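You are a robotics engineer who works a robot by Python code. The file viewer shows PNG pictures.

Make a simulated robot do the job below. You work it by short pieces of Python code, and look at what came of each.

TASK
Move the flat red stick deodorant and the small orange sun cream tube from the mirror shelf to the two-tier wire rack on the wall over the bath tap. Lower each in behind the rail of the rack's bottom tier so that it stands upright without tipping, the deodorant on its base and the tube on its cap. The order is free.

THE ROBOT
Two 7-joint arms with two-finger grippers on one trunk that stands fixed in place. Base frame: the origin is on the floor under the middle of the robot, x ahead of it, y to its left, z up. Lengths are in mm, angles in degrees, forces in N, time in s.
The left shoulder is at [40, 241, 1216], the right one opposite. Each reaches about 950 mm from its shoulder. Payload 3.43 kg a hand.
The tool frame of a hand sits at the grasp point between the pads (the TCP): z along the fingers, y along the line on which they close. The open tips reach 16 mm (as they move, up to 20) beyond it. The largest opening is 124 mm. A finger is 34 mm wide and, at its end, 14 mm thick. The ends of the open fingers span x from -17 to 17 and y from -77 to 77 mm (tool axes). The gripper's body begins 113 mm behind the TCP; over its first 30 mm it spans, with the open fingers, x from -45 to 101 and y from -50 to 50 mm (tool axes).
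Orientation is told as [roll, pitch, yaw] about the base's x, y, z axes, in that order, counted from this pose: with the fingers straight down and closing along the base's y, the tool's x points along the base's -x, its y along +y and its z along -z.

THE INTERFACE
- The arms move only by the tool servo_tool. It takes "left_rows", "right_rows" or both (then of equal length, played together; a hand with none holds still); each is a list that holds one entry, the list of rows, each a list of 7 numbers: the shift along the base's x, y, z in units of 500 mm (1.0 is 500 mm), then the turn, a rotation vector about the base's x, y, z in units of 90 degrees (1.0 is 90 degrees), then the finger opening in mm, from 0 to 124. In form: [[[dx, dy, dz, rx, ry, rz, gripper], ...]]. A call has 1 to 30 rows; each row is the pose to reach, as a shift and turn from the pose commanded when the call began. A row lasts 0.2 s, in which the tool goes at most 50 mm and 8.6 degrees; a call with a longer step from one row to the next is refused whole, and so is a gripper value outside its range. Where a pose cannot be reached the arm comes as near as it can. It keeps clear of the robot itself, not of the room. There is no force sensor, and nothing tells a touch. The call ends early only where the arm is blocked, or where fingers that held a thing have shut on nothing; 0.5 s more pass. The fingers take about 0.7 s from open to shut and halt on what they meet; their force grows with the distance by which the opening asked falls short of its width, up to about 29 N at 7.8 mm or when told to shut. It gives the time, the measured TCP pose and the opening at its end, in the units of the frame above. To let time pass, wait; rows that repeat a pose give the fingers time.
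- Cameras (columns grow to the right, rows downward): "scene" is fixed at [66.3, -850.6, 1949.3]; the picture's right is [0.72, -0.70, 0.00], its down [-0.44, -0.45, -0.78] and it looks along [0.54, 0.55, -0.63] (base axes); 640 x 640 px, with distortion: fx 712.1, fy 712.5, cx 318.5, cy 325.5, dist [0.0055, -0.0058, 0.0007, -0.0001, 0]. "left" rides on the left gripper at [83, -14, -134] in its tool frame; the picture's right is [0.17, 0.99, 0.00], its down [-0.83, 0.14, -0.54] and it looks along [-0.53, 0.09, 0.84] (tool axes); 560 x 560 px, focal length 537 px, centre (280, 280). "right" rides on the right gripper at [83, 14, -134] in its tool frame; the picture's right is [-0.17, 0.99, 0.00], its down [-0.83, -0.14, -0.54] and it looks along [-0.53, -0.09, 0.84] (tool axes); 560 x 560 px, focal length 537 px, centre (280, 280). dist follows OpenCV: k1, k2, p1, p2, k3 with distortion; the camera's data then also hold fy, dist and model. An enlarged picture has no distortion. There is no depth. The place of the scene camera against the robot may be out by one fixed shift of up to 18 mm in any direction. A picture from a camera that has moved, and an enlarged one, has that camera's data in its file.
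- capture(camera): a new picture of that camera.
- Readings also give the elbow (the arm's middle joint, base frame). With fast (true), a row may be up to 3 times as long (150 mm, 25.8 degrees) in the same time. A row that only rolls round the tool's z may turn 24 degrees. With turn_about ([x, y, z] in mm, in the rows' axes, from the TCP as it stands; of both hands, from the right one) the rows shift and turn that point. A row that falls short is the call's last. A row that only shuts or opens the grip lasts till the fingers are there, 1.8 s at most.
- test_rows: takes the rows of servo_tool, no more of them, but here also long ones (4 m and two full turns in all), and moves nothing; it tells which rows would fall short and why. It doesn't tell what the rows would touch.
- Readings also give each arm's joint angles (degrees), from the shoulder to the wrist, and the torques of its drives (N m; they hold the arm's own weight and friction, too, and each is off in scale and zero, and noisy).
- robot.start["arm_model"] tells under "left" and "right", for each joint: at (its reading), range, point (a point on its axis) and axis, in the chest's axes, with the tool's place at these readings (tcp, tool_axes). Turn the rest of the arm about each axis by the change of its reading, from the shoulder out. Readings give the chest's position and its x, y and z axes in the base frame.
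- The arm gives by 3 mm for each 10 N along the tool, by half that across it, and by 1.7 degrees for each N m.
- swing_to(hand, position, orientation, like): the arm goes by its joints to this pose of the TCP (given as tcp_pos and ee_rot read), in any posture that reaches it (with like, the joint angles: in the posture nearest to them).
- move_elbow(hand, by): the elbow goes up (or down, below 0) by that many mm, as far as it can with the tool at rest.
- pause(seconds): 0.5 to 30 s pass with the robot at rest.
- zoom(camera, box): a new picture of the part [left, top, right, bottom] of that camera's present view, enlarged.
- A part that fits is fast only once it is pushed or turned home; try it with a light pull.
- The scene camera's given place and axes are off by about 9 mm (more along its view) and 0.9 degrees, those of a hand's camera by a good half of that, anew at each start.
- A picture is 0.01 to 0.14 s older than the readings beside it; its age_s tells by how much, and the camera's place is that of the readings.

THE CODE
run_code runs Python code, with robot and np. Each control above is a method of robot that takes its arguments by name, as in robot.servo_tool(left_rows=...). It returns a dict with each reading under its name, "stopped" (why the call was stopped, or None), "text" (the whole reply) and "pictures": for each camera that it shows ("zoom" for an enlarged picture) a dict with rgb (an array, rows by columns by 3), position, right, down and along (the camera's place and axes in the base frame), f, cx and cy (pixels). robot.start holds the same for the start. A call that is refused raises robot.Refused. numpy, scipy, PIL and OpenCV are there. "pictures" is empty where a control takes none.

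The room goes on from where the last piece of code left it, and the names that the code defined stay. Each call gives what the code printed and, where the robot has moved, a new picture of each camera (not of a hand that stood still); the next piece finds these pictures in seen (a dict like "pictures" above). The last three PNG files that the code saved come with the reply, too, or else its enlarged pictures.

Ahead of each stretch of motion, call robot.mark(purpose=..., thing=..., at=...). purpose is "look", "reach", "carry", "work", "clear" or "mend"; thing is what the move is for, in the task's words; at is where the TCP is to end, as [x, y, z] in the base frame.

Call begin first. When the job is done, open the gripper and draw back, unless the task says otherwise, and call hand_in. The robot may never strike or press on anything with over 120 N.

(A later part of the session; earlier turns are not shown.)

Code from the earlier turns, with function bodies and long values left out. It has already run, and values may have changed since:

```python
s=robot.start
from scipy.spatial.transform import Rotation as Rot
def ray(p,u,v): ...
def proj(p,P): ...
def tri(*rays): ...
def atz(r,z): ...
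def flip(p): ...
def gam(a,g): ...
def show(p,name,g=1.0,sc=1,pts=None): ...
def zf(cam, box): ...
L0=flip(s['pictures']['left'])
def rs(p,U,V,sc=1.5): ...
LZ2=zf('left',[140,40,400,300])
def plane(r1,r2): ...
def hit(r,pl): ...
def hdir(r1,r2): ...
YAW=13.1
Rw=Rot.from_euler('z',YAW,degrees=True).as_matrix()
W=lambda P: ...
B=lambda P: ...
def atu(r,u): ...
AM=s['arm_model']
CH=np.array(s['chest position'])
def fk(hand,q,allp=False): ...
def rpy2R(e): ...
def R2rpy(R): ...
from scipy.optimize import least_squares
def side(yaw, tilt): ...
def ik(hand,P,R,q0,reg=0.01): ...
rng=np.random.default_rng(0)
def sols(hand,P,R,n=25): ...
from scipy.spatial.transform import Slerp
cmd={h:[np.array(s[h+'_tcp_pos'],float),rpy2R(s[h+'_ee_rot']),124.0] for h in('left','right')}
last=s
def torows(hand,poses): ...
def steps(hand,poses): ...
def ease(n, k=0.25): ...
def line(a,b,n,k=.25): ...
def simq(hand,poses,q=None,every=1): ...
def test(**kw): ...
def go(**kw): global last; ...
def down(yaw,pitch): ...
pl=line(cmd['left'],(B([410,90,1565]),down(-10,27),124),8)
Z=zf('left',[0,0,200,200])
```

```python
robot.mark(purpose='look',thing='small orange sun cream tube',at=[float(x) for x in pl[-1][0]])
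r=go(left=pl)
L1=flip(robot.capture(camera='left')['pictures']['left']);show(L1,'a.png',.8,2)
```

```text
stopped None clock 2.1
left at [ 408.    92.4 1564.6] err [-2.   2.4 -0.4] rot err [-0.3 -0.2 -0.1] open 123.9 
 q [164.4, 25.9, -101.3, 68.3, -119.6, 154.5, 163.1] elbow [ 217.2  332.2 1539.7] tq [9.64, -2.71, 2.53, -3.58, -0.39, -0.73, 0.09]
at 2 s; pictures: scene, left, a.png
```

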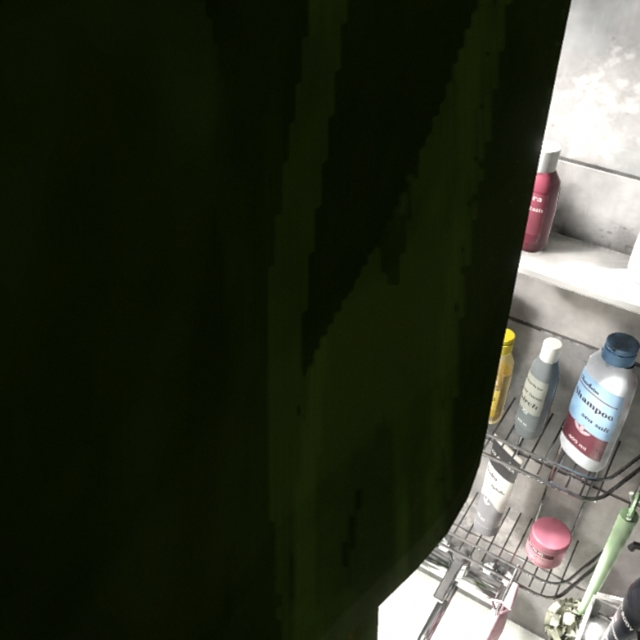

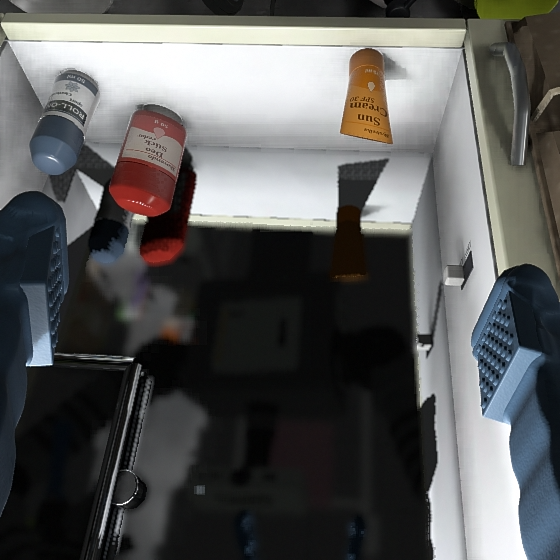

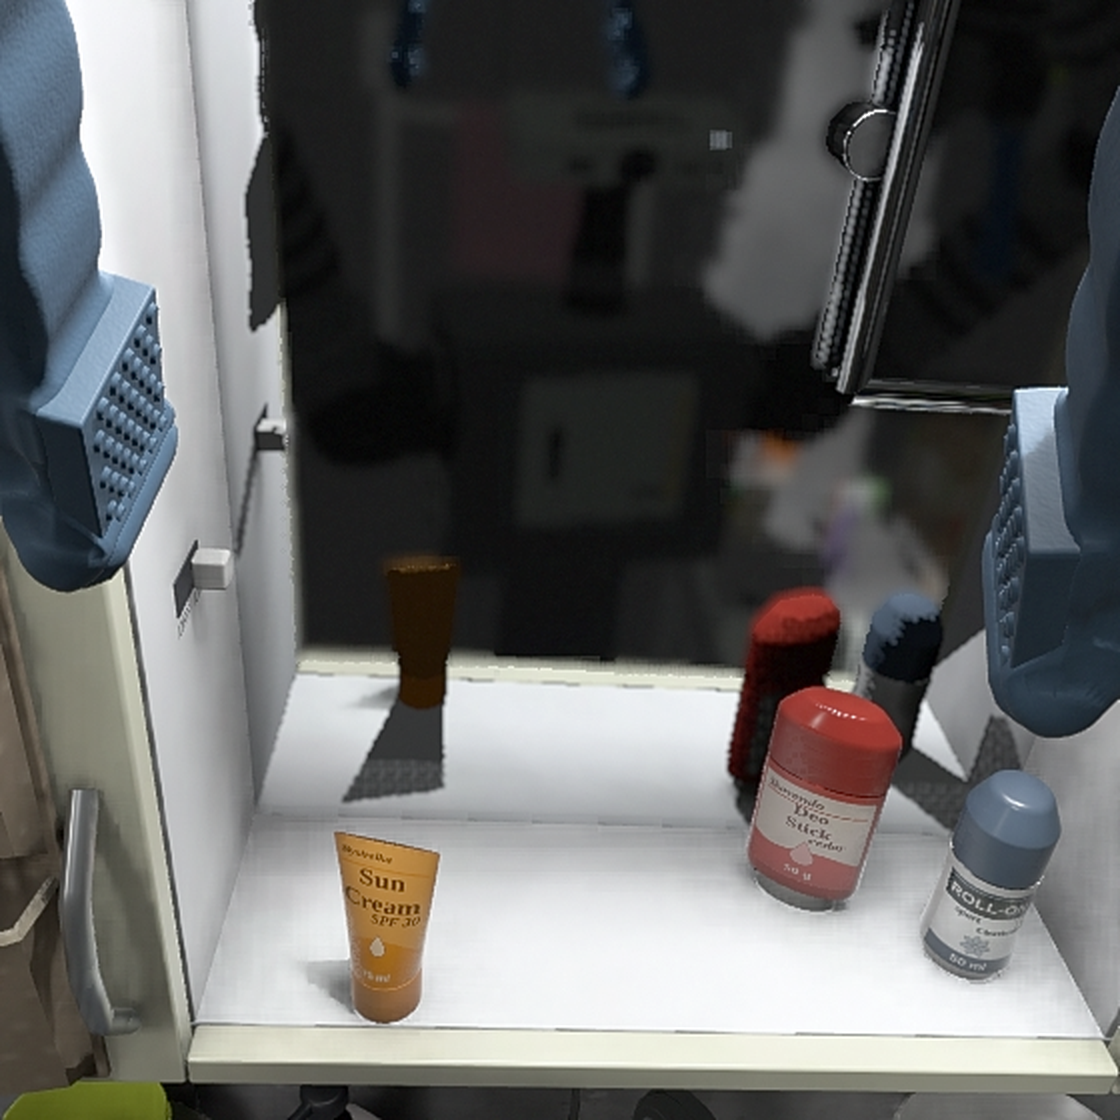

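```python
LZ3=zf('left',[130,400,260,530]);show(LZ3,'a.png',1,1.5)
LZ4=zf('left',[360,325,540,505]);show(LZ4,'b.png',1,2)
LZ5=zf('left',[340,0,560,220]);show(LZ5,'c.png',.6,1.5)
```

```text
at 2 s; pictures: a.png, b.png, c.png
```

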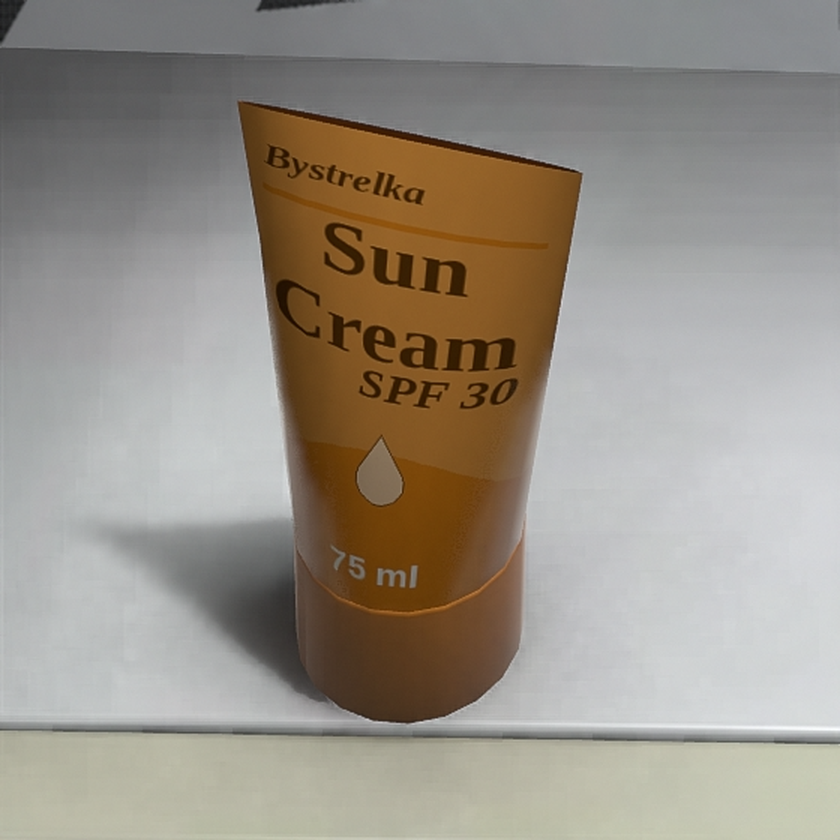

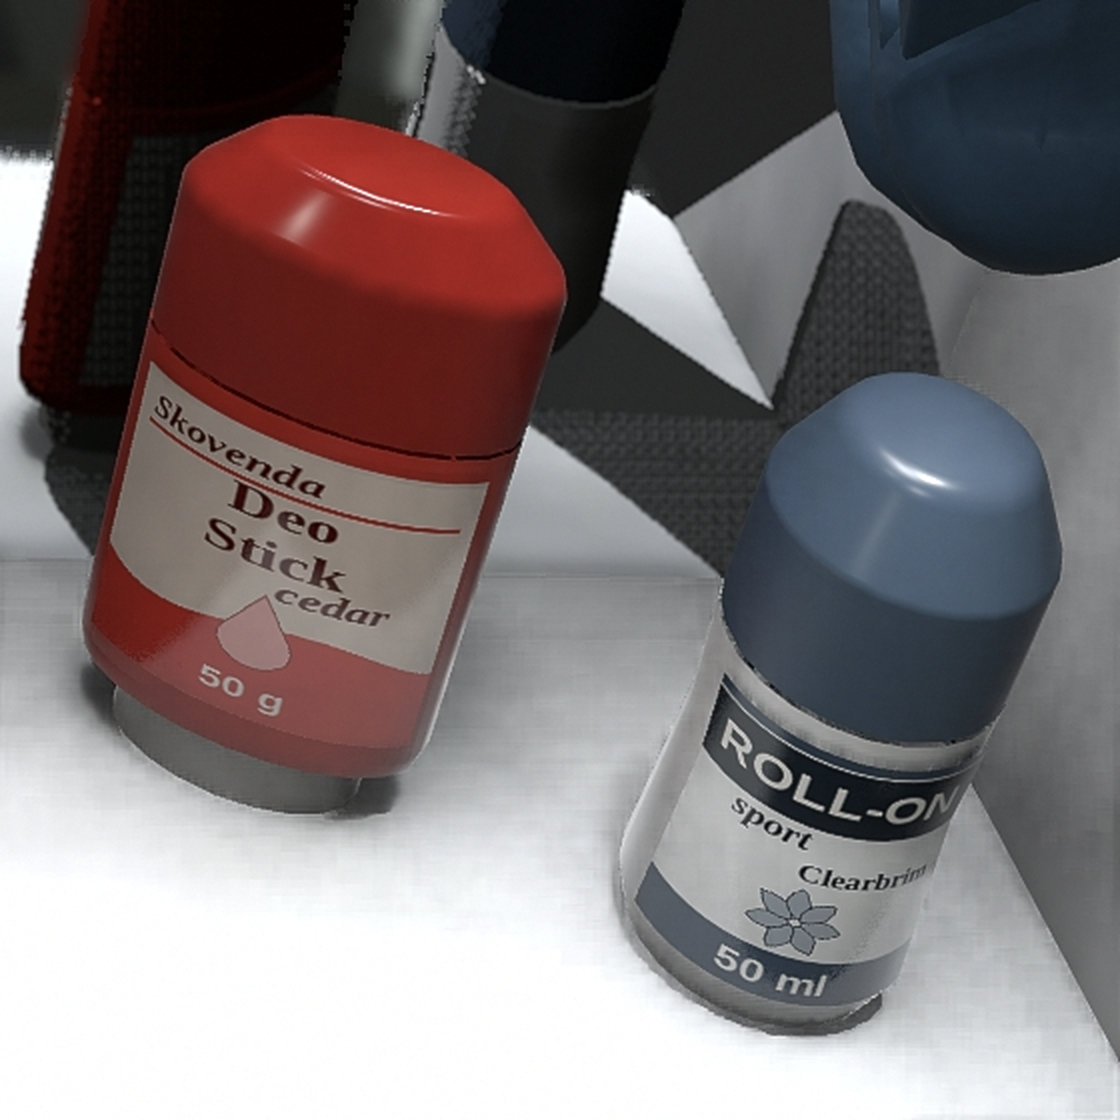

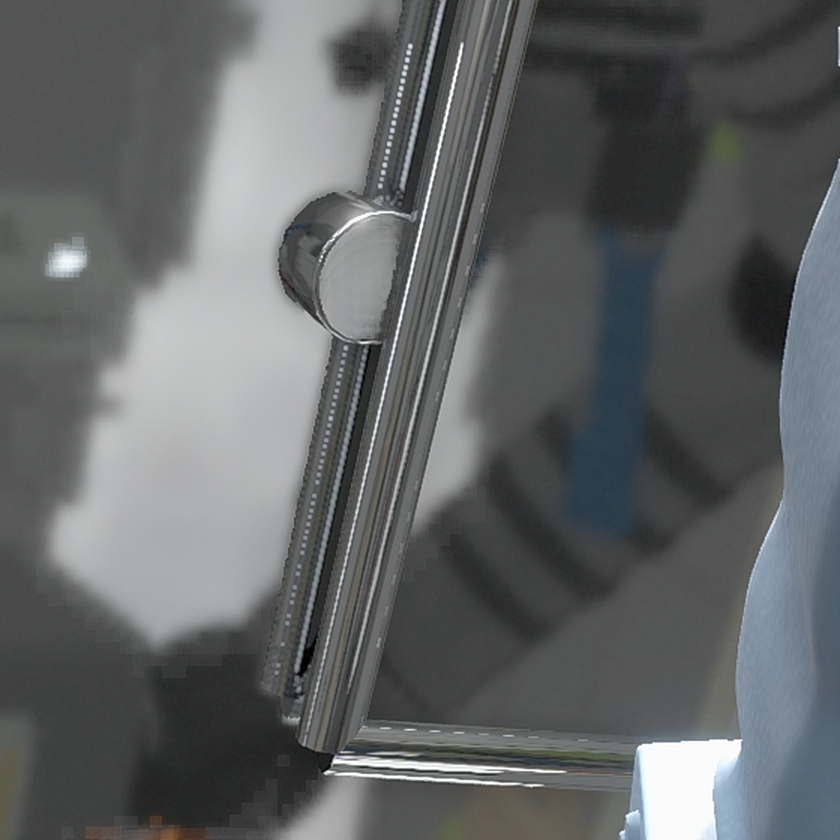

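```python
def T2(nm,*rr):
    P,e=tri(*rr);print(nm,W(P),e);return W(P)
a=T2('line L',rs(LZ2,127,403,2),rs(LZ4,152,418,2))
b=T2('line R',rs(LZ2,389,437,2),rs(LZ4,460,531,2))
print('yaw',np.degrees(np.arctan2(-(a-b)[0],(a-b)[1])))
a=T2('label TL',rs(LZ2,112,357,2),rs(LZ4,151,361,2))
b=T2('label TR',rs(LZ2,398,391,2),rs(LZ4,489,483,2))
print('yaw',np.degrees(np.arctan2(-(a-b)[0],(a-b)[1])))
T2('drop tip',rs(LZ2,263,526,2),rs(LZ4,268,595,2))
T2('flower',rs(LZ2,712,677,2),rs(LZ4,794,922,2))
T2('top centre',rs(LZ2,229,128,2),rs(LZ4,384,166,2))
T2('rollon top',rs(LZ2,733,258,2),rs(LZ4,928,433,2))
T2('shelf corner',rs(LZ2,1022,811,2),rs(L1,1103,1041,2))
for zz in (1220,):
    print('shelf L front',W(atz(rs(L1,193,1024,2),zz)),'back',W(atz(rs(L1,255,815,2),zz)), 'back R',W(atz(rs(LZ4,600,576,2),zz)))
    print('tube base front',W(atz(rs(LZ3,405,722),zz)),W(atz(rs(LZ3,298,645),zz)),W(atz(rs(LZ3,521,640),zz)))
print('frame corner',W(atu(rs(L1,850,400,2),690)),'switch',W(hit(rs(L1,195,570,2),(Rw[:,1],192))))
```

```text
line L [ 648.4  -33.4 1310.6] [2.1, 2.1]
line R [ 627.7  -74.9 1310.1] [2.2, 2.2]
yaw -26.50191588906727
label TL [ 652.4  -32.7 1317.9] [1.8, 1.8]
label TR [ 628.2  -77.2 1319.2] [2.2, 2.2]
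yaw -28.54121781166445
drop tip [ 633.5  -51.7 1290.2] [2.2, 2.2]
flower [ 594.9 -124.3 1268.2] [2.4, 2.4]
top centre [ 647.3  -57.9 1360.8] [2.1, 2.1]
rollon top [ 618.3 -132.1 1341.2] [2.4, 2.4]
shelf corner [ 563.7 -176.3 1247.2] [2.9, 2.9]
shelf L front [ 576.8  220.2 1220. ] back [ 704.4  220.3 1220. ] back R [ 708.8 -144.6 1220. ]
tube base front [ 580.   137.5 1220. ] [ 591.8  153.7 1220. ] [ 593.6  122.7 1220. ]
frame corner [ 690.  -45. 1484.] switch [ 556.9  192.  1466.7]
at 2 s; pictures: none, as the robot has not moved
```

```python
for p in (L1,LZ3,LZ4,flip(seen['left']) if 'left' in seen else L1): print(W(p['position']),(p['along']*1000))
def torows(hand,poses):
    P0,R0_,g=cmd[hand];rows=[];pv=np.zeros(3)
    for P,R,g in poses:
        rv=Rot.from_matrix(R@R0_.T).as_rotvec(degrees=True);n=np.linalg.norm(rv)
        if n>90:
            alt=rv*(n-360)/n
            if np.linalg.norm(alt-pv)<np.linalg.norm(rv-pv): rv=alt
        pv=rv
        rows.append([float(x) for x in np.r_[(P-P0)/500,rv/90,g]])
    return [rows]
def bez(pts,t):
    pts=[np.array(p,float) for p in pts]
    while len(pts)>1: pts=[a+(b-a)*t for a,b in zip(pts,pts[1:])]
    return pts[0]
Rg=side(-27.5,12)
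Ppre=B([540,0,1350])
rv=Rot.from_matrix(Rg@cmd['right'][1].T).as_rotvec(degrees=True);n=np.linalg.norm(rv);print(rv,n)
cands={}
for nm,v in (('A',rv),('B',rv*(n-360)/n)):
    ps=[(bez([cmd['right'][0],B([400,-220,1370]),B([470,20,1360]),Ppre],t),Rot.from_rotvec(v*t,degrees=True).as_matrix()@cmd['right'][1],124-34*t) for t in ease(28,.15)]
    cands[nm]=ps;print(nm,steps('right',ps).max(0));simq('right',ps,every=2);test(right=ps)
```

```text
[ 272.8  102.9 1645.6] [ 851.8  130.4 -507.4]
[ 272.8  102.9 1645.6] [ 851.8  130.4 -507.4]
[ 272.8  102.9 1645.6] [ 851.8  130.4 -507.4]
[ 272.8  102.9 1645.6] [ 851.8  130.4 -507.4]
[-109.5   26.6  139.1] 178.97493679809676
A [20.4  7.5]
0 tcp [ 245. -239. 1433.] [ 157.   36.  -98.   92. -140. -161.  151.] e0.0 elb [  65. -458. 1504.] wr [ 246. -237. 1678.]
2 tcp [ 263. -235. 1426.] [ 157.   32. -102.   90. -139. -164.  145.] e0.0 elb [  76. -438. 1514.] wr [ 272. -216. 1670.]
4 tcp [ 296. -223. 1413.] [ 158.   23. -109.   87. -141. -164.  129.] e0.0 elb [  93. -390. 1535.] wr [ 314. -169. 1651.]
6 tcp [ 329. -204. 1401.] [ 158.   14. -114.   83. -145. -164.  113.] e0.0 elb [ 115. -335. 1547.] wr [ 350. -110. 1627.]
8 tcp [ 360. -179. 1391.] [ 157.    4. -117.   79. -149. -164.   99.] e0.0 elb [ 136. -280. 1549.] wr [ 373.  -50. 1599.]
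10 tcp [ 387. -150. 1382.] [ 156.   -4. -118.   75. -155. -164.   86.] e0.0 elb [ 154. -230. 1542.] wr [ 386.    9. 1568.]
12 tcp [ 412. -120. 1375.] [ 154.  -11. -117.   73. -162. -164.   74.] e0.0 elb [ 169. -189. 1529.] wr [ 389.   63. 1537.]
14 tcp [ 435.  -90. 1369.] [ 154.  -20. -121.   65. -164. -164.   59.] e17.2 elb [ 174. -132. 1510.] wr [ 401.  114. 1511.]
16 tcp [ 457.  -62. 1364.] [ 154.  -23. -120.   62. -164. -164.   47.] e48.6 elb [ 175. -116. 1503.] wr [ 396.  134. 1509.]
18 tcp [ 477.  -36. 1360.] [ 154.  -23. -118.   61. -164. -164.   35.] e89.3 elb [ 175. -115. 1502.] wr [ 388.  142. 1517.]
20 tcp [ 496.  -17. 1357.] [ 154.  -23. -115.   59. -164. -164.   22.] e128.1 elb [ 176. -115. 1502.] wr [ 383.  146. 1528.]
22 tcp [ 514.   -3. 1354.] [ 153.  -23. -114.   56. -164. -164.    7.] e163.1 elb [ 179. -115. 1500.] wr [ 384.  145. 1543.]
24 tcp [ 531.    1. 1351.] [ 151.  -23. -113.   52. -164. -164.   -9.] e191.0 elb [ 186. -117. 1496.] wr [ 393.  137. 1561.]
26 tcp [ 539.    0. 1350.] [ 150.  -23. -113.   48. -164. -164.  -19.] e203.6 elb [ 191. -118. 1492.] wr [ 402.  129. 1572.]
27 tcp [ 540.    0. 1350.] [ 150.  -23. -113.   48. -164. -164.  -20.] e205.1 elb [ 192. -118. 1492.] wr [ 403.  128. 1574.]
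right hand would fall short: row 10, 11, 12, 13, 14, 15, 16, 17, 18, 19, 20, 21, 22, 23, 24, 25, 26, 27, 28 (row 10: the arm would meet the other arm; short by 8.0 mm and 3.0 degrees; another posture of the arm reaches the last pose)
B [20.4  7.6]
0 tcp [ 245. -239. 1433.] [ 156.   37.  -97.   92. -141. -160.  152.] e0.0 elb [  66. -462. 1501.] wr [ 243. -242. 1678.]
2 tcp [ 263. -235. 1426.] [ 151.   38.  -91.   93. -151. -152.  153.] e0.0 elb [  85. -476. 1483.] wr [ 252. -255. 1670.]
4 tcp [ 296. -223. 1413.] [ 134.   39.  -71.   95. -164. -149.  169.] e0.0 elb [ 142. -495. 1433.] wr [ 262. -271. 1651.]
6 tcp [ 329. -204. 1401.] [ 134.   36.  -75.   88. -164. -147.  172.] e46.3 elb [ 156. -480. 1439.] wr [ 307. -275. 1656.]
8 tcp [ 360. -179. 1391.] [ 140.   31.  -87.   80. -164. -140.  172.] e90.5 elb [ 155. -450. 1468.] wr [ 348. -259. 1663.]
10 tcp [ 387. -150. 1382.] [ 170.   26. -140.   96. -164.  -75.  118.] e59.5 elb [  33. -401. 1545.] wr [ 338. -271. 1588.]
12 tcp [ 412. -120. 1375.] [ 170.   24. -143.  102. -164.  -54.  116.] e73.0 elb [  37. -391. 1549.] wr [ 343. -257. 1548.]
14 tcp [ 435.  -90. 1369.] [ 168.   30. -121.  122.  -84.   42.   -1.] e0.1 elb [  30. -419. 1535.] wr [ 244. -165. 1503.]
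16 tcp [ 457.  -62. 1364.] [ 170.   20. -122.  123. -104.   42.   36.] e0.0 elb [  38. -362. 1560.] wr [ 244. -113. 1473.]
18 tcp [ 477.  -36. 1360.] [ 169.   10. -120.  121. -117.   52.   62.] e0.0 elb [  58. -301. 1571.] wr [ 249.  -56. 1447.]
20 tcp [ 496.  -17. 1357.] [ 169.   -0. -120.  116. -120.   62.   77.] e0.0 elb [  74. -235. 1572.] wr [ 262.   -0. 1426.]
22 tcp [ 514.   -3. 1354.] [ 168.  -10. -120.  108. -118.   72.   85.] e0.0 elb [  90. -177. 1561.] wr [ 282.   52. 1411.]
24 tcp [ 531.    1. 1351.] [ 167.  -17. -121.   99. -114.   80.   90.] e0.0 elb [ 107. -134. 1544.] wr [ 309.   92. 1403.]
26 tcp [ 539.    0. 1350.] [ 166.  -21. -123.   94. -112.   84.   92.] e0.0 elb [ 116. -116. 1534.] wr [ 325.  109. 1401.]
27 tcp [ 540.    0. 1350.] [ 165.  -21. -123.   93. -112.   84.   92.] e0.0 elb [ 118. -114. 1533.] wr [ 327.  111. 1401.]
right hand would fall short: row 6, 7, 8, 9, 10, 11, 12, 13, 14, 15, 16, 17, 18, 19, 20, 21, 22, 23, 24, 25, 26, 27, 28 (row 6: joint 5, 7 at its end (1 is at the shoulder); short by 17.0 mm and 6.0 degrees; another posture of the arm reaches the last pose)
at 2 s; pictures: scene
```

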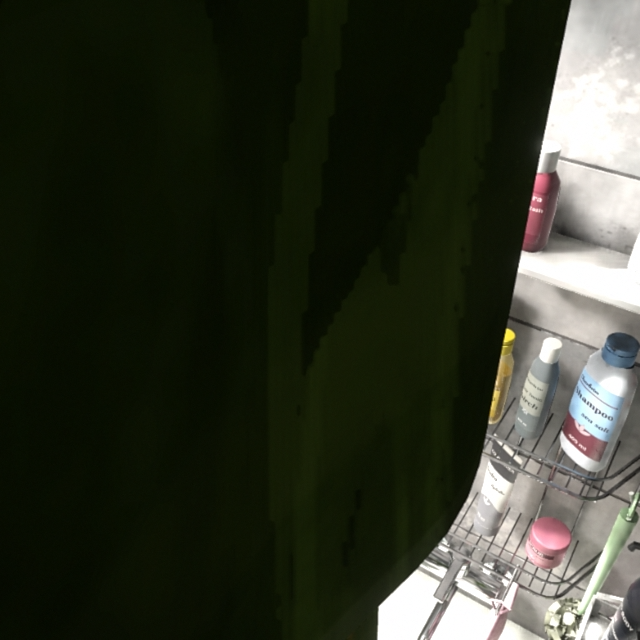

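```python
import time
rgR=np.array(AM['right']['range'])
mR=AM['right'];_p=np.array(mR['point']);_a=np.array(mR['axis']);_a/=np.linalg.norm(_a,axis=1)[:,None];_at=np.array(mR['at'])
def fkv(Q):
    n=len(Q);R=np.tile(np.eye(3),(n,1,1));t=np.zeros((n,3));pts=[]
    for i in range(7):
        pts.append(R@_p[i]+t+CH)
        Ri=Rot.from_rotvec(np.radians(Q[:,i]-_at[i])[:,None]*_a[i]).as_matrix()
        t=t+np.einsum('nij,nj->ni',R,_p[i]-Ri@_p[i]);R=R@Ri
    return R@np.array(mR['tcp'])+t+CH,R@np.array(mR['tool_axes']).T,np.stack(pts,1)
q0=np.array(last['right_joint angles'])
Ppre=B([545,-5,1345])
qe,e=ik('right',Ppre,Rg,np.array([140,-8,-100,100,100,-125,-20.]));print(qe,e)
qm=np.array([125,40,-120,105,-70,-35,30.])
N=14
Q0=np.r_[np.linspace(q0,qm,N//2+1)[1:],np.linspace(qm,qe,N//2+1)[1:]]
def res(x,wj=.45):
    Q=np.r_[[q0],x.reshape(-1,7)];P,T,pts=fkv(Q)
    dr=Rot.from_matrix(T[1:]@T[:-1].transpose(0,2,1)).as_rotvec(degrees=True)
    Pw=W(P)
    return np.r_[(np.diff(P,axis=0)*.5).ravel(),dr.ravel(),wj*np.diff(Q,axis=0).ravel(),10*(P[-1]-Ppre),30*Rot.from_matrix(T[-1]@Rg.T).as_rotvec(degrees=True),3*np.maximum(0,Q[:,5]+32),np.maximum(0,Pw[:-3,0]-470),np.maximum(0,1330-Pw[:,2])]
t0=time.time()
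lo=np.tile(rgR[:,0]+3,N);hi=np.tile(rgR[:,1]-3,N)
o=least_squares(res,np.clip(Q0.ravel(),lo+.1,hi-.1),bounds=(lo,hi),max_nfev=60)
Q=np.r_[[q0],o.x.reshape(-1,7)];P,T,pts=fkv(Q);print(time.time()-t0)
for i in range(N+1): print(Q[i].round(0),W(P[i]).round(0),'z',W(T[i][:,2]*100).round(0),'x',W(T[i][:,0]*100).round(0),'elb',W(pts[i,3]).round(0),'wr',W(pts[i,5]).round(0))
ps=[(P[i],T[i],100) for i in range(1,N+1)];print(steps('right',ps).sum(0));test(right=ps)
```

```text
[ 137.3  -10.1 -100.8   93.4  108.5 -125.8  -25.2] 0.0005908041985425201
1.6418941020965576
[ 157.   36.  -98.   92. -140. -160.  151.] [ 243. -238. 1434.] z [   0.    0. -100.] x [-90.  44.   0.] elb [  64. -459. 1503.] wr [ 243. -239. 1679.]
[ 158.   37. -107.   89. -148. -140.  135.] [ 264. -218. 1430.] z [ -8.  23. -97.] x [-85.  50.  19.] elb [  64. -462. 1501.] wr [ 284. -275. 1667.]
[ 160.   38. -118.   90. -149. -122.  120.] [ 287. -196. 1425.] z [-11.  47. -88.] x [-79.  50.  36.] elb [  55. -469. 1498.] wr [ 313. -311. 1639.]
[ 162.   39. -128.   94. -147. -104.  107.] [ 310. -174. 1419.] z [ -9.  68. -73.] x [-72.  46.  52.] elb [  44. -477. 1494.] wr [ 331. -341. 1597.]
[ 163.   41. -137.  100. -141.  -87.   94.] [ 333. -153. 1413.] z [ -3.  84. -54.] x [-66.  39.  65.] elb [  36. -484. 1489.] wr [ 341. -359. 1545.]
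[ 164.   42. -142.  108. -133.  -71.   79.] [ 356. -131. 1407.] z [  6.  95. -32.] x [-60.  29.  75.] elb [  34. -492. 1482.] wr [ 342. -363. 1486.]
[ 161.   43. -144.  116. -120.  -56.   62.] [ 378. -110. 1402.] z [ 18.  98. -11.] x [-53.  19.  82.] elb [  41. -502. 1472.] wr [ 335. -350. 1429.]
[ 160.   43. -144.  124.  -99.  -44.   40.] [ 400.  -91. 1396.] z [33. 94.  4.] x [-46.  12.  88.] elb [  50. -502. 1470.] wr [ 319. -322. 1386.]
[ 160.   39. -144.  130.  -69.  -40.   17.] [ 420.  -75. 1390.] z [49. 87. 10.] x [-36.  10.  93.] elb [  57. -484. 1485.] wr [ 299. -288. 1365.]
[ 163.   31. -144.  135.  -35.  -46.    0.] [ 438.  -62. 1383.] z [66. 75. 11.] x [-26.   9.  96.] elb [  60. -441. 1517.] wr [ 277. -245. 1356.]
[ 166.   22. -140.  138.   -1.  -54.  -10.] [ 456.  -50. 1376.] z [82. 57.  9.] x [-17.   9.  98.] elb [  62. -382. 1547.] wr [ 256. -190. 1354.]
[ 167.   13. -131.  137.   32.  -63.  -17.] [ 473.  -39. 1368.] z [94. 35.  4.] x [-7.  8. 99.] elb [  71. -322. 1564.] wr [ 243. -125. 1357.]
[ 166.    2. -124.  128.   62.  -70.  -23.] [ 498.  -28. 1360.] z [100.   8.  -2.] x [  2.   5. 100.] elb [  88. -256. 1568.] wr [ 254.  -48. 1365.]
[ 164.   -8. -120.  113.   90.  -79.  -30.] [ 522.  -16. 1353.] z [ 98. -19. -11.] x [11. -1. 99.] elb [ 112. -194. 1557.] wr [ 283.   31. 1378.]
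[ 161.  -19. -121.   93.  114.  -89.  -37.] [ 545.   -5. 1345.] z [ 87. -45. -21.] x [ 18. -10.  98.] elb [ 140. -133. 1530.] wr [ 332.  106. 1396.]
[396.8 210.8]
right hand would fall short: row 10, 11, 12, 13, 14 (row 10: joint 5 at its end (1 is at the shoulder); short by 6.0 mm and 4.0 degrees; another posture of the arm reaches the last pose)
at 2 s; pictures: scene
```

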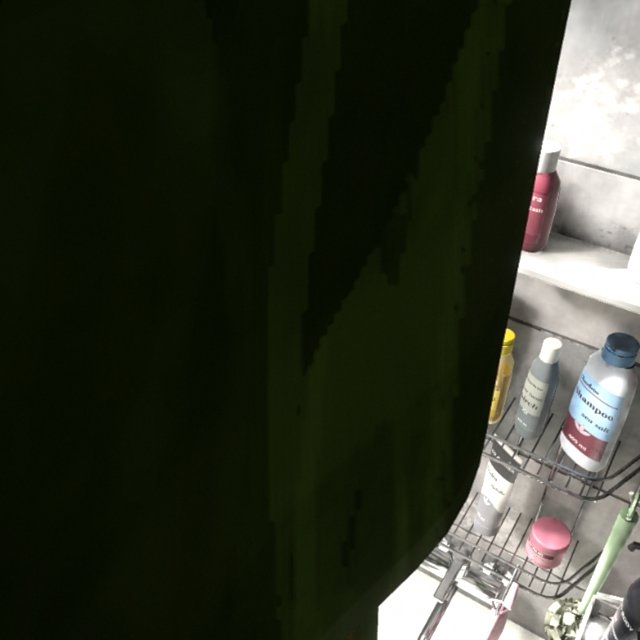

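```python
from scipy.interpolate import CubicSpline
from scipy.spatial.transform import RotationSpline
def spline(keys,n,k=.15,wp=.17):
    P=np.array([p[0] for p in keys]);R=Rot.from_matrix([p[1] for p in keys]);G=[p[2] for p in keys]
    d=np.hypot(np.linalg.norm(np.diff(P,axis=0),axis=1)*wp,np.degrees((R[1:]*R[:-1].inv()).magnitude()))
    t=np.r_[0,np.cumsum(d)];t/=t[-1]
    cs=CubicSpline(t,P,bc_type='natural');rsx=RotationSpline(t,R)
    return [(cs(x),rsx(min(x,1)).as_matrix(),float(np.interp(x,t,G))) for x in ease(n,k)]
def optpath(ez,m6=45):
    def res2(x):
        Q=np.r_[[q0],x.reshape(-1,7)];P,T,pts=fkv(Q)
        dr=Rot.from_matrix(T[1:]@T[:-1].transpose(0,2,1)).as_rotvec(degrees=True);Pw=W(P)
        lim=np.interp(np.arange(N+1),[0,7,N],[1503,ez,ez])
        return np.r_[(np.diff(P,axis=0)*.35).ravel(),dr.ravel(),.45*np.diff(Q,axis=0).ravel(),10*(P[-1]-Ppre),30*Rot.from_matrix(T[-1]@Rg.T).as_rotvec(degrees=True),3*np.maximum(0,Q[:,5]+m6),np.maximum(0,Pw[:-3,0]-480),np.maximum(0,1200-Pw[:,2]),np.maximum(0,pts[:,3,2]-lim)]
    oo=least_squares(res2,o.x,bounds=(lo,hi),max_nfev=80)
    return np.r_[[q0],oo.x.reshape(-1,7)]
paths={}
for ez in (1440,1380,1300):
    Q=optpath(ez);P,T,pts=fkv(Q)
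    keys=[cmd['right']]+[(P[i],T[i],124-36*i/N) for i in range(1,N)]+[(Ppre,Rg,88)]
    ps=spline(keys,30,.05);paths[ez]=(keys,ps)
    print('ez',ez,steps('right',ps).sum(0),steps('right',ps).max(0));simq('right',ps,every=3);test(right=ps)
```

```text
ez 1440 [395.1 228.3] [16.1  8.2]
0 tcp [ 246. -236. 1433.] [ 156.   37.  -97.   91. -141. -159.  151.] e0.0 elb [  70. -463. 1498.] wr [ 250. -247. 1678.]
3 tcp [ 279. -210. 1425.] [ 140.   41.  -87.   88. -150. -139.  143.] e0.0 elb [ 121. -496. 1445.] wr [ 316. -312. 1645.]
6 tcp [ 314. -183. 1415.] [ 127.   46.  -81.   92. -162. -112.  128.] e0.0 elb [ 141. -531. 1383.] wr [ 358. -363. 1575.]
9 tcp [ 350. -154. 1403.] [ 119.   53.  -86.  100. -164.  -82.  107.] e0.0 elb [ 132. -558. 1338.] wr [ 381. -385. 1479.]
12 tcp [ 386. -124. 1391.] [ 105.   56.  -82.  112. -162.  -52.   85.] e0.0 elb [ 134. -574. 1280.] wr [ 379. -369. 1377.]
15 tcp [ 420.  -96. 1378.] [  81.   53.  -65.  125. -158.  -16.   58.] e0.0 elb [ 158. -567. 1189.] wr [ 351. -315. 1293.]
18 tcp [ 450.  -71. 1364.] [  50.   27.  -37.  136. -164.   33.   20.] e0.0 elb [ 213. -454. 1018.] wr [ 304. -234. 1253.]
21 tcp [ 475.  -48. 1354.] [  22.  -23.  -18.  135. -164.   60.  -46.] e49.1 elb [ 168. -131.  918.] wr [ 305. -174. 1220.]
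24 tcp [ 508.  -29. 1349.] [  18.  -23.  -21.  127. -164.   42.  -45.] e122.0 elb [ 148. -124.  909.] wr [ 336. -142. 1185.]
27 tcp [ 535.  -12. 1346.] [  17.  -23.  -23.  121. -164.   29.  -46.] e198.2 elb [ 140. -122.  906.] wr [ 361. -119. 1156.]
29 tcp [ 545.   -5. 1345.] [  16.  -23.  -23.  118. -164.   23.  -48.] e232.7 elb [ 136. -120.  904.] wr [ 369. -111. 1143.]
right hand would fall short: row 21, 22, 23, 24, 25, 26, 27, 28, 29, 30 (row 21: joint 5 at its end (1 is at the shoulder); short by 12.0 mm and 9.0 degrees; another posture of the arm reaches the last pose)
ez 1380 [398.4 237.6] [15.4  8.4]
0 tcp [ 246. -237. 1433.] [ 155.   37.  -97.   91. -141. -159.  151.] e0.0 elb [  70. -464. 1497.] wr [ 250. -248. 1678.]
3 tcp [ 277. -218. 1421.] [ 139.   42.  -87.   89. -150. -139.  141.] e0.0 elb [ 120. -504. 1437.] wr [ 317. -324. 1638.]
6 tcp [ 311. -196. 1408.] [ 124.   49.  -81.   93. -160. -113.  125.] e0.0 elb [ 137. -541. 1369.] wr [ 362. -383. 1558.]
9 tcp [ 345. -173. 1393.] [ 110.   55.  -78.  101. -163.  -85.  105.] e0.0 elb [ 134. -568. 1302.] wr [ 387. -408. 1451.]
12 tcp [ 379. -149. 1378.] [  93.   58.  -74.  112. -158.  -56.   80.] e0.0 elb [ 130. -581. 1237.] wr [ 385. -390. 1338.]
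15 tcp [ 412. -122. 1363.] [  67.   53.  -57.  124. -149.  -25.   47.] e0.0 elb [ 145. -565. 1138.] wr [ 357. -331. 1247.]
18 tcp [ 444.  -92. 1352.] [  39.   24.  -33.  135. -164.   21.   18.] e0.0 elb [ 182. -430.  967.] wr [ 308. -239. 1211.]
21 tcp [ 471.  -62. 1346.] [  17.  -23.  -20.  136. -164.   50.  -42.] e35.2 elb [ 140. -123.  905.] wr [ 295. -163. 1199.]
24 tcp [ 503.  -37. 1343.] [  15.  -23.  -23.  128. -164.   35.  -43.] e114.3 elb [ 129. -119.  902.] wr [ 327. -133. 1170.]
27 tcp [ 533.  -14. 1344.] [  16.  -23.  -24.  121. -164.   26.  -46.] e195.8 elb [ 133. -120.  903.] wr [ 358. -116. 1151.]
29 tcp [ 545.   -5. 1345.] [  16.  -23.  -23.  118. -164.   23.  -48.] e232.7 elb [ 136. -120.  904.] wr [ 369. -111. 1143.]
right hand would fall short: row 21, 22, 23, 24, 25, 26, 27, 28, 29, 30 (row 21: the arm would meet the robot's body; short by 8.0 mm and 5.0 degrees; another posture of the arm reaches the last pose)
ez 1300 [403.3 244.8] [16.5  8.7]
0 tcp [ 246. -238. 1433.] [ 155.   37.  -97.   92. -141. -159.  151.] e0.0 elb [  70. -465. 1496.] wr [ 250. -249. 1677.]
3 tcp [ 276. -220. 1418.] [ 138.   43.  -85.   90. -151. -138.  139.] e0.0 elb [ 120. -511. 1430.] wr [ 315. -331. 1633.]
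6 tcp [ 308. -200. 1403.] [ 122.   50.  -79.   94. -160. -112.  121.] e0.0 elb [ 135. -548. 1358.] wr [ 362. -392. 1547.]
9 tcp [ 342. -179. 1388.] [ 107.   56.  -77.  102. -161.  -85.  100.] e0.0 elb [ 133. -572. 1288.] wr [ 390. -415. 1432.]
12 tcp [ 375. -155. 1371.] [  89.   58.  -72.  112. -154.  -59.   73.] e0.0 elb [ 131. -581. 1220.] wr [ 391. -393. 1313.]
15 tcp [ 408. -129. 1354.] [  63.   52.  -57.  123. -139.  -32.   37.] e0.0 elb [ 145. -559. 1117.] wr [ 364. -327. 1216.]
18 tcp [ 441.  -97. 1344.] [  32.   19.  -30.  134. -157.   13.   10.] e0.0 elb [ 165. -396.  933.] wr [ 315. -231. 1182.]
21 tcp [ 469.  -66. 1339.] [  13.  -23.  -23.  136. -164.   42.  -38.] e27.7 elb [ 121. -117.  899.] wr [ 292. -150. 1184.]
24 tcp [ 504.  -38. 1337.] [  13.  -23.  -24.  128. -164.   31.  -41.] e110.2 elb [ 120. -116.  899.] wr [ 326. -126. 1161.]
27 tcp [ 538.  -14. 1341.] [  16.  -23.  -23.  120. -164.   27.  -45.] e193.9 elb [ 136. -121.  904.] wr [ 361. -117. 1151.]
29 tcp [ 545.   -5. 1345.] [  16.  -23.  -23.  118. -164.   23.  -48.] e232.7 elb [ 136. -120.  904.] wr [ 369. -111. 1143.]
right hand would fall short: row 21, 22, 23, 24, 25, 26, 27, 28, 29, 30 (row 21: the arm would meet the robot's body; short by 9.0 mm and 5.0 degrees; another posture of the arm reaches the last pose)
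at 2 s; pictures: scene
```

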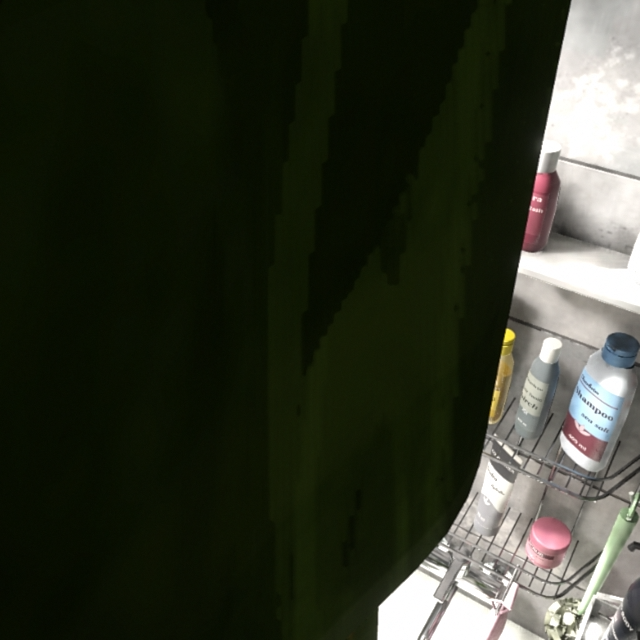

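```python
def swingsim(qa,qb,verbose=True):
    Q=np.linspace(qa,qb,21);P,T,pts=fkv(Q);d=P[-1]-P[0];L=np.linalg.norm(d);d/=L
    tt=np.clip((P-P[0])@d,0,L);dev=np.linalg.norm(P-P[0]-tt[:,None]*d,axis=1)
    rot=np.degrees(Rot.from_matrix(T[1:]@T[:-1].transpose(0,2,1)).magnitude()).sum()
    print('q',np.round(qb),'dev %.0f sink %.0f umax %.0f len %.0f rot %.0f'%(dev.max(),min(P[0,2],P[-1,2])-P[:,2].min(),W(P)[:,0].max(),np.linalg.norm(np.diff(P,axis=0),axis=1).sum(),rot),'zmax',P[:,2].max().round())
    if verbose:
        for i in range(0,21,2): print('  ',W(P[i]).round(0),'z',W(T[i][:,2]*100).round(0),'x',W(T[i][:,0]*100).round(0),'elb',W(pts[i,3]).round(0),'wr',W(pts[i,5]).round(0))
for g in ([161,-19,-121,93,114,-89,-37],[137,-10,-100,93,108,-125,-25],[120,-7,-85,93,108,-145,-25],[65,-23,-41,93,3,-130,-99],[120,-7,-85,93,155,145,40]):
    q,e=ik('right',Ppre,Rg,np.array(g,float));print(round(e,1));swingsim(q0,q)
```

```text
0.0
q [ 161.  -19. -121.   93.  114.  -89.  -37.] dev 434 sink 0 umax 556 len 1271 rot 339 zmax 1787.0
   [ 243. -238. 1434.] z [   0.    0. -100.] x [-90.  44.   0.] elb [  64. -459. 1503.] wr [ 243. -239. 1679.]
   [ 153. -150. 1449.] z [-44.  17. -88.] x [-90.  -3.  44.] elb [  76. -431. 1519.] wr [ 260. -193. 1666.]
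   [  79.  -86. 1514.] z [-80.  25. -55.] x [-59. -48.  64.] elb [  88. -400. 1532.] wr [ 274. -148. 1648.]
   [  52.  -41. 1610.] z [-96.  26.  -7.] x [-26. -80.  54.] elb [  98. -368. 1543.] wr [ 287. -106. 1626.]
   [  85.   -8. 1707.] z [-87.  23.  43.] x [-13. -96.  25.] elb [ 107. -335. 1550.] wr [ 299.  -66. 1601.]
   [ 174.   15. 1773.] z [-55.  18.  82.] x [-28. -96.   2.] elb [ 115. -301. 1554.] wr [ 308.  -28. 1573.]
   [ 295.   29. 1784.] z [-8.  9. 99.] x [-56. -83.   3.] elb [ 122. -267. 1556.] wr [ 315.    6. 1541.]
   [ 417.   31. 1733.] z [39. -2. 92.] x [-73. -61.  30.] elb [ 128. -232. 1554.] wr [ 322.   36. 1508.]
   [ 511.   22. 1628.] z [ 75. -17.  64.] x [-65. -37.  67.] elb [ 133. -198. 1549.] wr [ 326.   63. 1472.]
   [ 555.    7. 1490.] z [ 92. -32.  23.] x [-29. -18.  94.] elb [ 136. -164. 1541.] wr [ 330.   87. 1434.]
   [ 545.   -5. 1345.] z [ 87. -45. -21.] x [ 18. -10.  98.] elb [ 138. -131. 1530.] wr [ 332.  106. 1396.]
0.0
q [ 137.  -10. -101.   93.  108. -126.  -25.] dev 368 sink 0 umax 558 len 1190 rot 364 zmax 1764.0
   [ 243. -238. 1434.] z [   0.    0. -100.] x [-90.  44.   0.] elb [  64. -459. 1503.] wr [ 243. -239. 1679.]
   [ 165. -164. 1442.] z [-41.  15. -90.] x [-91.  -6.  41.] elb [  85. -438. 1511.] wr [ 266. -201. 1662.]
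   [  97. -115. 1495.] z [-78.  20. -60.] x [-59. -55.  59.] elb [ 107. -415. 1517.] wr [ 287. -163. 1642.]
   [  66.  -90. 1580.] z [-98.  15. -16.] x [-20. -87.  44.] elb [ 128. -391. 1520.] wr [ 305. -126. 1619.]
   [  88.  -80. 1671.] z [-95.   4.  32.] x [  -1. -100.    8.] elb [ 149. -367. 1521.] wr [ 320.  -89. 1593.]
   [ 164.  -77. 1740.] z [-69. -10.  72.] x [-14. -96. -26.] elb [ 169. -341. 1519.] wr [ 332.  -53. 1564.]
   [ 276.  -72. 1764.] z [-26. -22.  94.] x [-47. -82. -32.] elb [ 187. -315. 1514.] wr [ 340.  -18. 1533.]
   [ 399.  -61. 1727.] z [ 22. -31.  92.] x [-76. -65.  -3.] elb [ 204. -289. 1507.] wr [ 344.   15. 1500.]
   [ 500.  -44. 1632.] z [ 64. -37.  68.] x [-76. -47.  45.] elb [ 220. -262. 1498.] wr [ 344.   47. 1466.]
   [ 554.  -25. 1495.] z [ 87. -42.  26.] x [-40. -28.  87.] elb [ 233. -235. 1486.] wr [ 340.   77. 1431.]
   [ 545.   -5. 1345.] z [ 87. -45. -21.] x [ 18. -10.  98.] elb [ 245. -207. 1473.] wr [ 332.  106. 1396.]
0.0
q [ 125.   -9.  -90.   93.  110. -147.  -18.] dev 329 sink 0 umax 556 len 1132 rot 377 zmax 1737.0
   [ 243. -238. 1434.] z [   0.    0. -100.] x [-90.  44.   0.] elb [  64. -459. 1503.] wr [ 243. -239. 1679.]
   [ 170. -169. 1439.] z [-41.  14. -90.] x [-91.  -8.  40.] elb [  91. -440. 1508.] wr [ 270. -202. 1660.]
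   [ 106. -126. 1485.] z [-77.  16. -62.] x [-58. -58.  57.] elb [ 118. -419. 1510.] wr [ 294. -165. 1638.]
   [  76. -108. 1562.] z [-97.   8. -21.] x [-16. -91.  39.] elb [ 145. -397. 1509.] wr [ 315. -128. 1612.]
   [  95. -107. 1646.] z [-97.  -6.  25.] x [   6. -100.   -1.] elb [ 171. -375. 1504.] wr [ 331.  -92. 1584.]
   [ 165. -111. 1713.] z [-73. -22.  65.] x [ -7. -92. -39.] elb [ 196. -351. 1496.] wr [ 343.  -57. 1554.]
   [ 272. -111. 1737.] z [-32. -36.  87.] x [-44. -76. -48.] elb [ 220. -327. 1486.] wr [ 351.  -22. 1523.]
   [ 392. -100. 1705.] z [ 16. -46.  88.] x [-77. -61. -18.] elb [ 241. -302. 1473.] wr [ 354.   12. 1491.]
   [ 494.  -75. 1617.] z [ 58. -49.  65.] x [-80. -47.  37.] elb [ 260. -277. 1457.] wr [ 352.   45. 1458.]
   [ 550.  -41. 1488.] z [ 84. -48.  25.] x [-43. -31.  85.] elb [ 276. -251. 1439.] wr [ 344.   76. 1426.]
   [ 545.   -5. 1345.] z [ 87. -45. -21.] x [ 18. -10.  98.] elb [ 290. -225. 1420.] wr [ 332.  106. 1396.]
21.0
q [  75.  -23.  -52.   98.   45. -164.  -62.] dev 187 sink 0 umax 554 len 856 rot 411 zmax 1587.0
   [ 243. -238. 1434.] z [   0.    0. -100.] x [-90.  44.   0.] elb [  64. -459. 1503.] wr [ 243. -239. 1679.]
   [ 201. -173. 1416.] z [-36.   7. -93.] x [-92. -18.  34.] elb [ 117. -437. 1499.] wr [ 288. -190. 1644.]
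   [ 155. -131. 1427.] z [-69.   5. -72.] x [-52. -72.  45.] elb [ 170. -414. 1484.] wr [ 324. -142. 1604.]
   [ 125. -114. 1464.] z [-92.  -7. -40.] x [ -1. -98.  18.] elb [ 219. -388. 1459.] wr [ 350.  -97. 1561.]
   [ 127. -116. 1515.] z [-97. -25.  -2.] x [ 24. -91. -35.] elb [ 263. -360. 1425.] wr [ 365.  -56. 1519.]
   [ 168. -130. 1562.] z [-82. -46.  34.] x [  2. -62. -79.] elb [ 300. -330. 1384.] wr [ 370.  -18. 1480.]
   [ 246. -143. 1587.] z [-50. -65.  58.] x [-49. -34. -80.] elb [ 327. -298. 1337.] wr [ 368.   15. 1446.]
   [ 344. -144. 1576.] z [ -7. -76.  64.] x [-91. -21. -35.] elb [ 344. -264. 1288.] wr [ 361.   43. 1419.]
   [ 443. -124. 1524.] z [ 38. -77.  51.] x [-92. -23.  33.] elb [ 351. -229. 1239.] wr [ 351.   64. 1399.]
   [ 519.  -79. 1441.] z [ 73. -65.  22.] x [-47. -24.  85.] elb [ 348. -193. 1192.] wr [ 340.   80. 1385.]
   [ 554.  -10. 1342.] z [ 90. -40. -14.] x [13. -7. 99.] elb [ 335. -155. 1149.] wr [ 333.   88. 1378.]
0.0
q [122.  -9. -87.  93. 162. 153.  36.] dev 442 sink 0 umax 561 len 1906 rot 517 zmax 1813.0
   [ 243. -238. 1434.] z [   0.    0. -100.] x [-90.  44.   0.] elb [  64. -459. 1503.] wr [ 243. -239. 1679.]
   [ 106.  -91. 1516.] z [-67.  45. -58.] x [-62.   9.  78.] elb [  92. -440. 1507.] wr [ 271. -202. 1659.]
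   [ 103.  -31. 1707.] z [-78.  55.  29.] x [ 15. -28.  95.] elb [ 121. -419. 1508.] wr [ 296. -165. 1636.]
   [ 266.    0. 1813.] z [-21.  52.  83.] x [ 79. -41.  46.] elb [ 149. -398. 1506.] wr [ 317. -128. 1610.]
   [ 435.   67. 1738.] z [41. 65. 64.] x [ 91. -32. -26.] elb [ 177. -376. 1500.] wr [ 334.  -92. 1582.]
   [ 448.  163. 1587.] z [41. 90. 15.] x [ 57. -13. -81.] elb [ 203. -352. 1491.] wr [ 346.  -57. 1551.]
   [ 331.  222. 1537.] z [-9. 99.  7.] x [  -1.    7. -100.] elb [ 227. -328. 1478.] wr [ 353.  -22. 1520.]
   [ 266.  196. 1622.] z [-37.  75.  55.] x [-64.  22. -73.] elb [ 250. -304. 1463.] wr [ 356.   12. 1488.]
   [ 363.  111. 1691.] z [ 4. 27. 96.] x [-97.  25.  -3.] elb [ 269. -279. 1446.] wr [ 353.   45. 1456.]
   [ 524.   32. 1587.] z [ 73. -18.  66.] x [-65.  12.  75.] elb [ 286. -253. 1426.] wr [ 345.   76. 1425.]
   [ 545.   -5. 1345.] z [ 87. -45. -21.] x [ 18. -10.  98.] elb [ 299. -227. 1405.] wr [ 332.  106. 1396.]
at 2 s; pictures: none, as the robot has not moved
```

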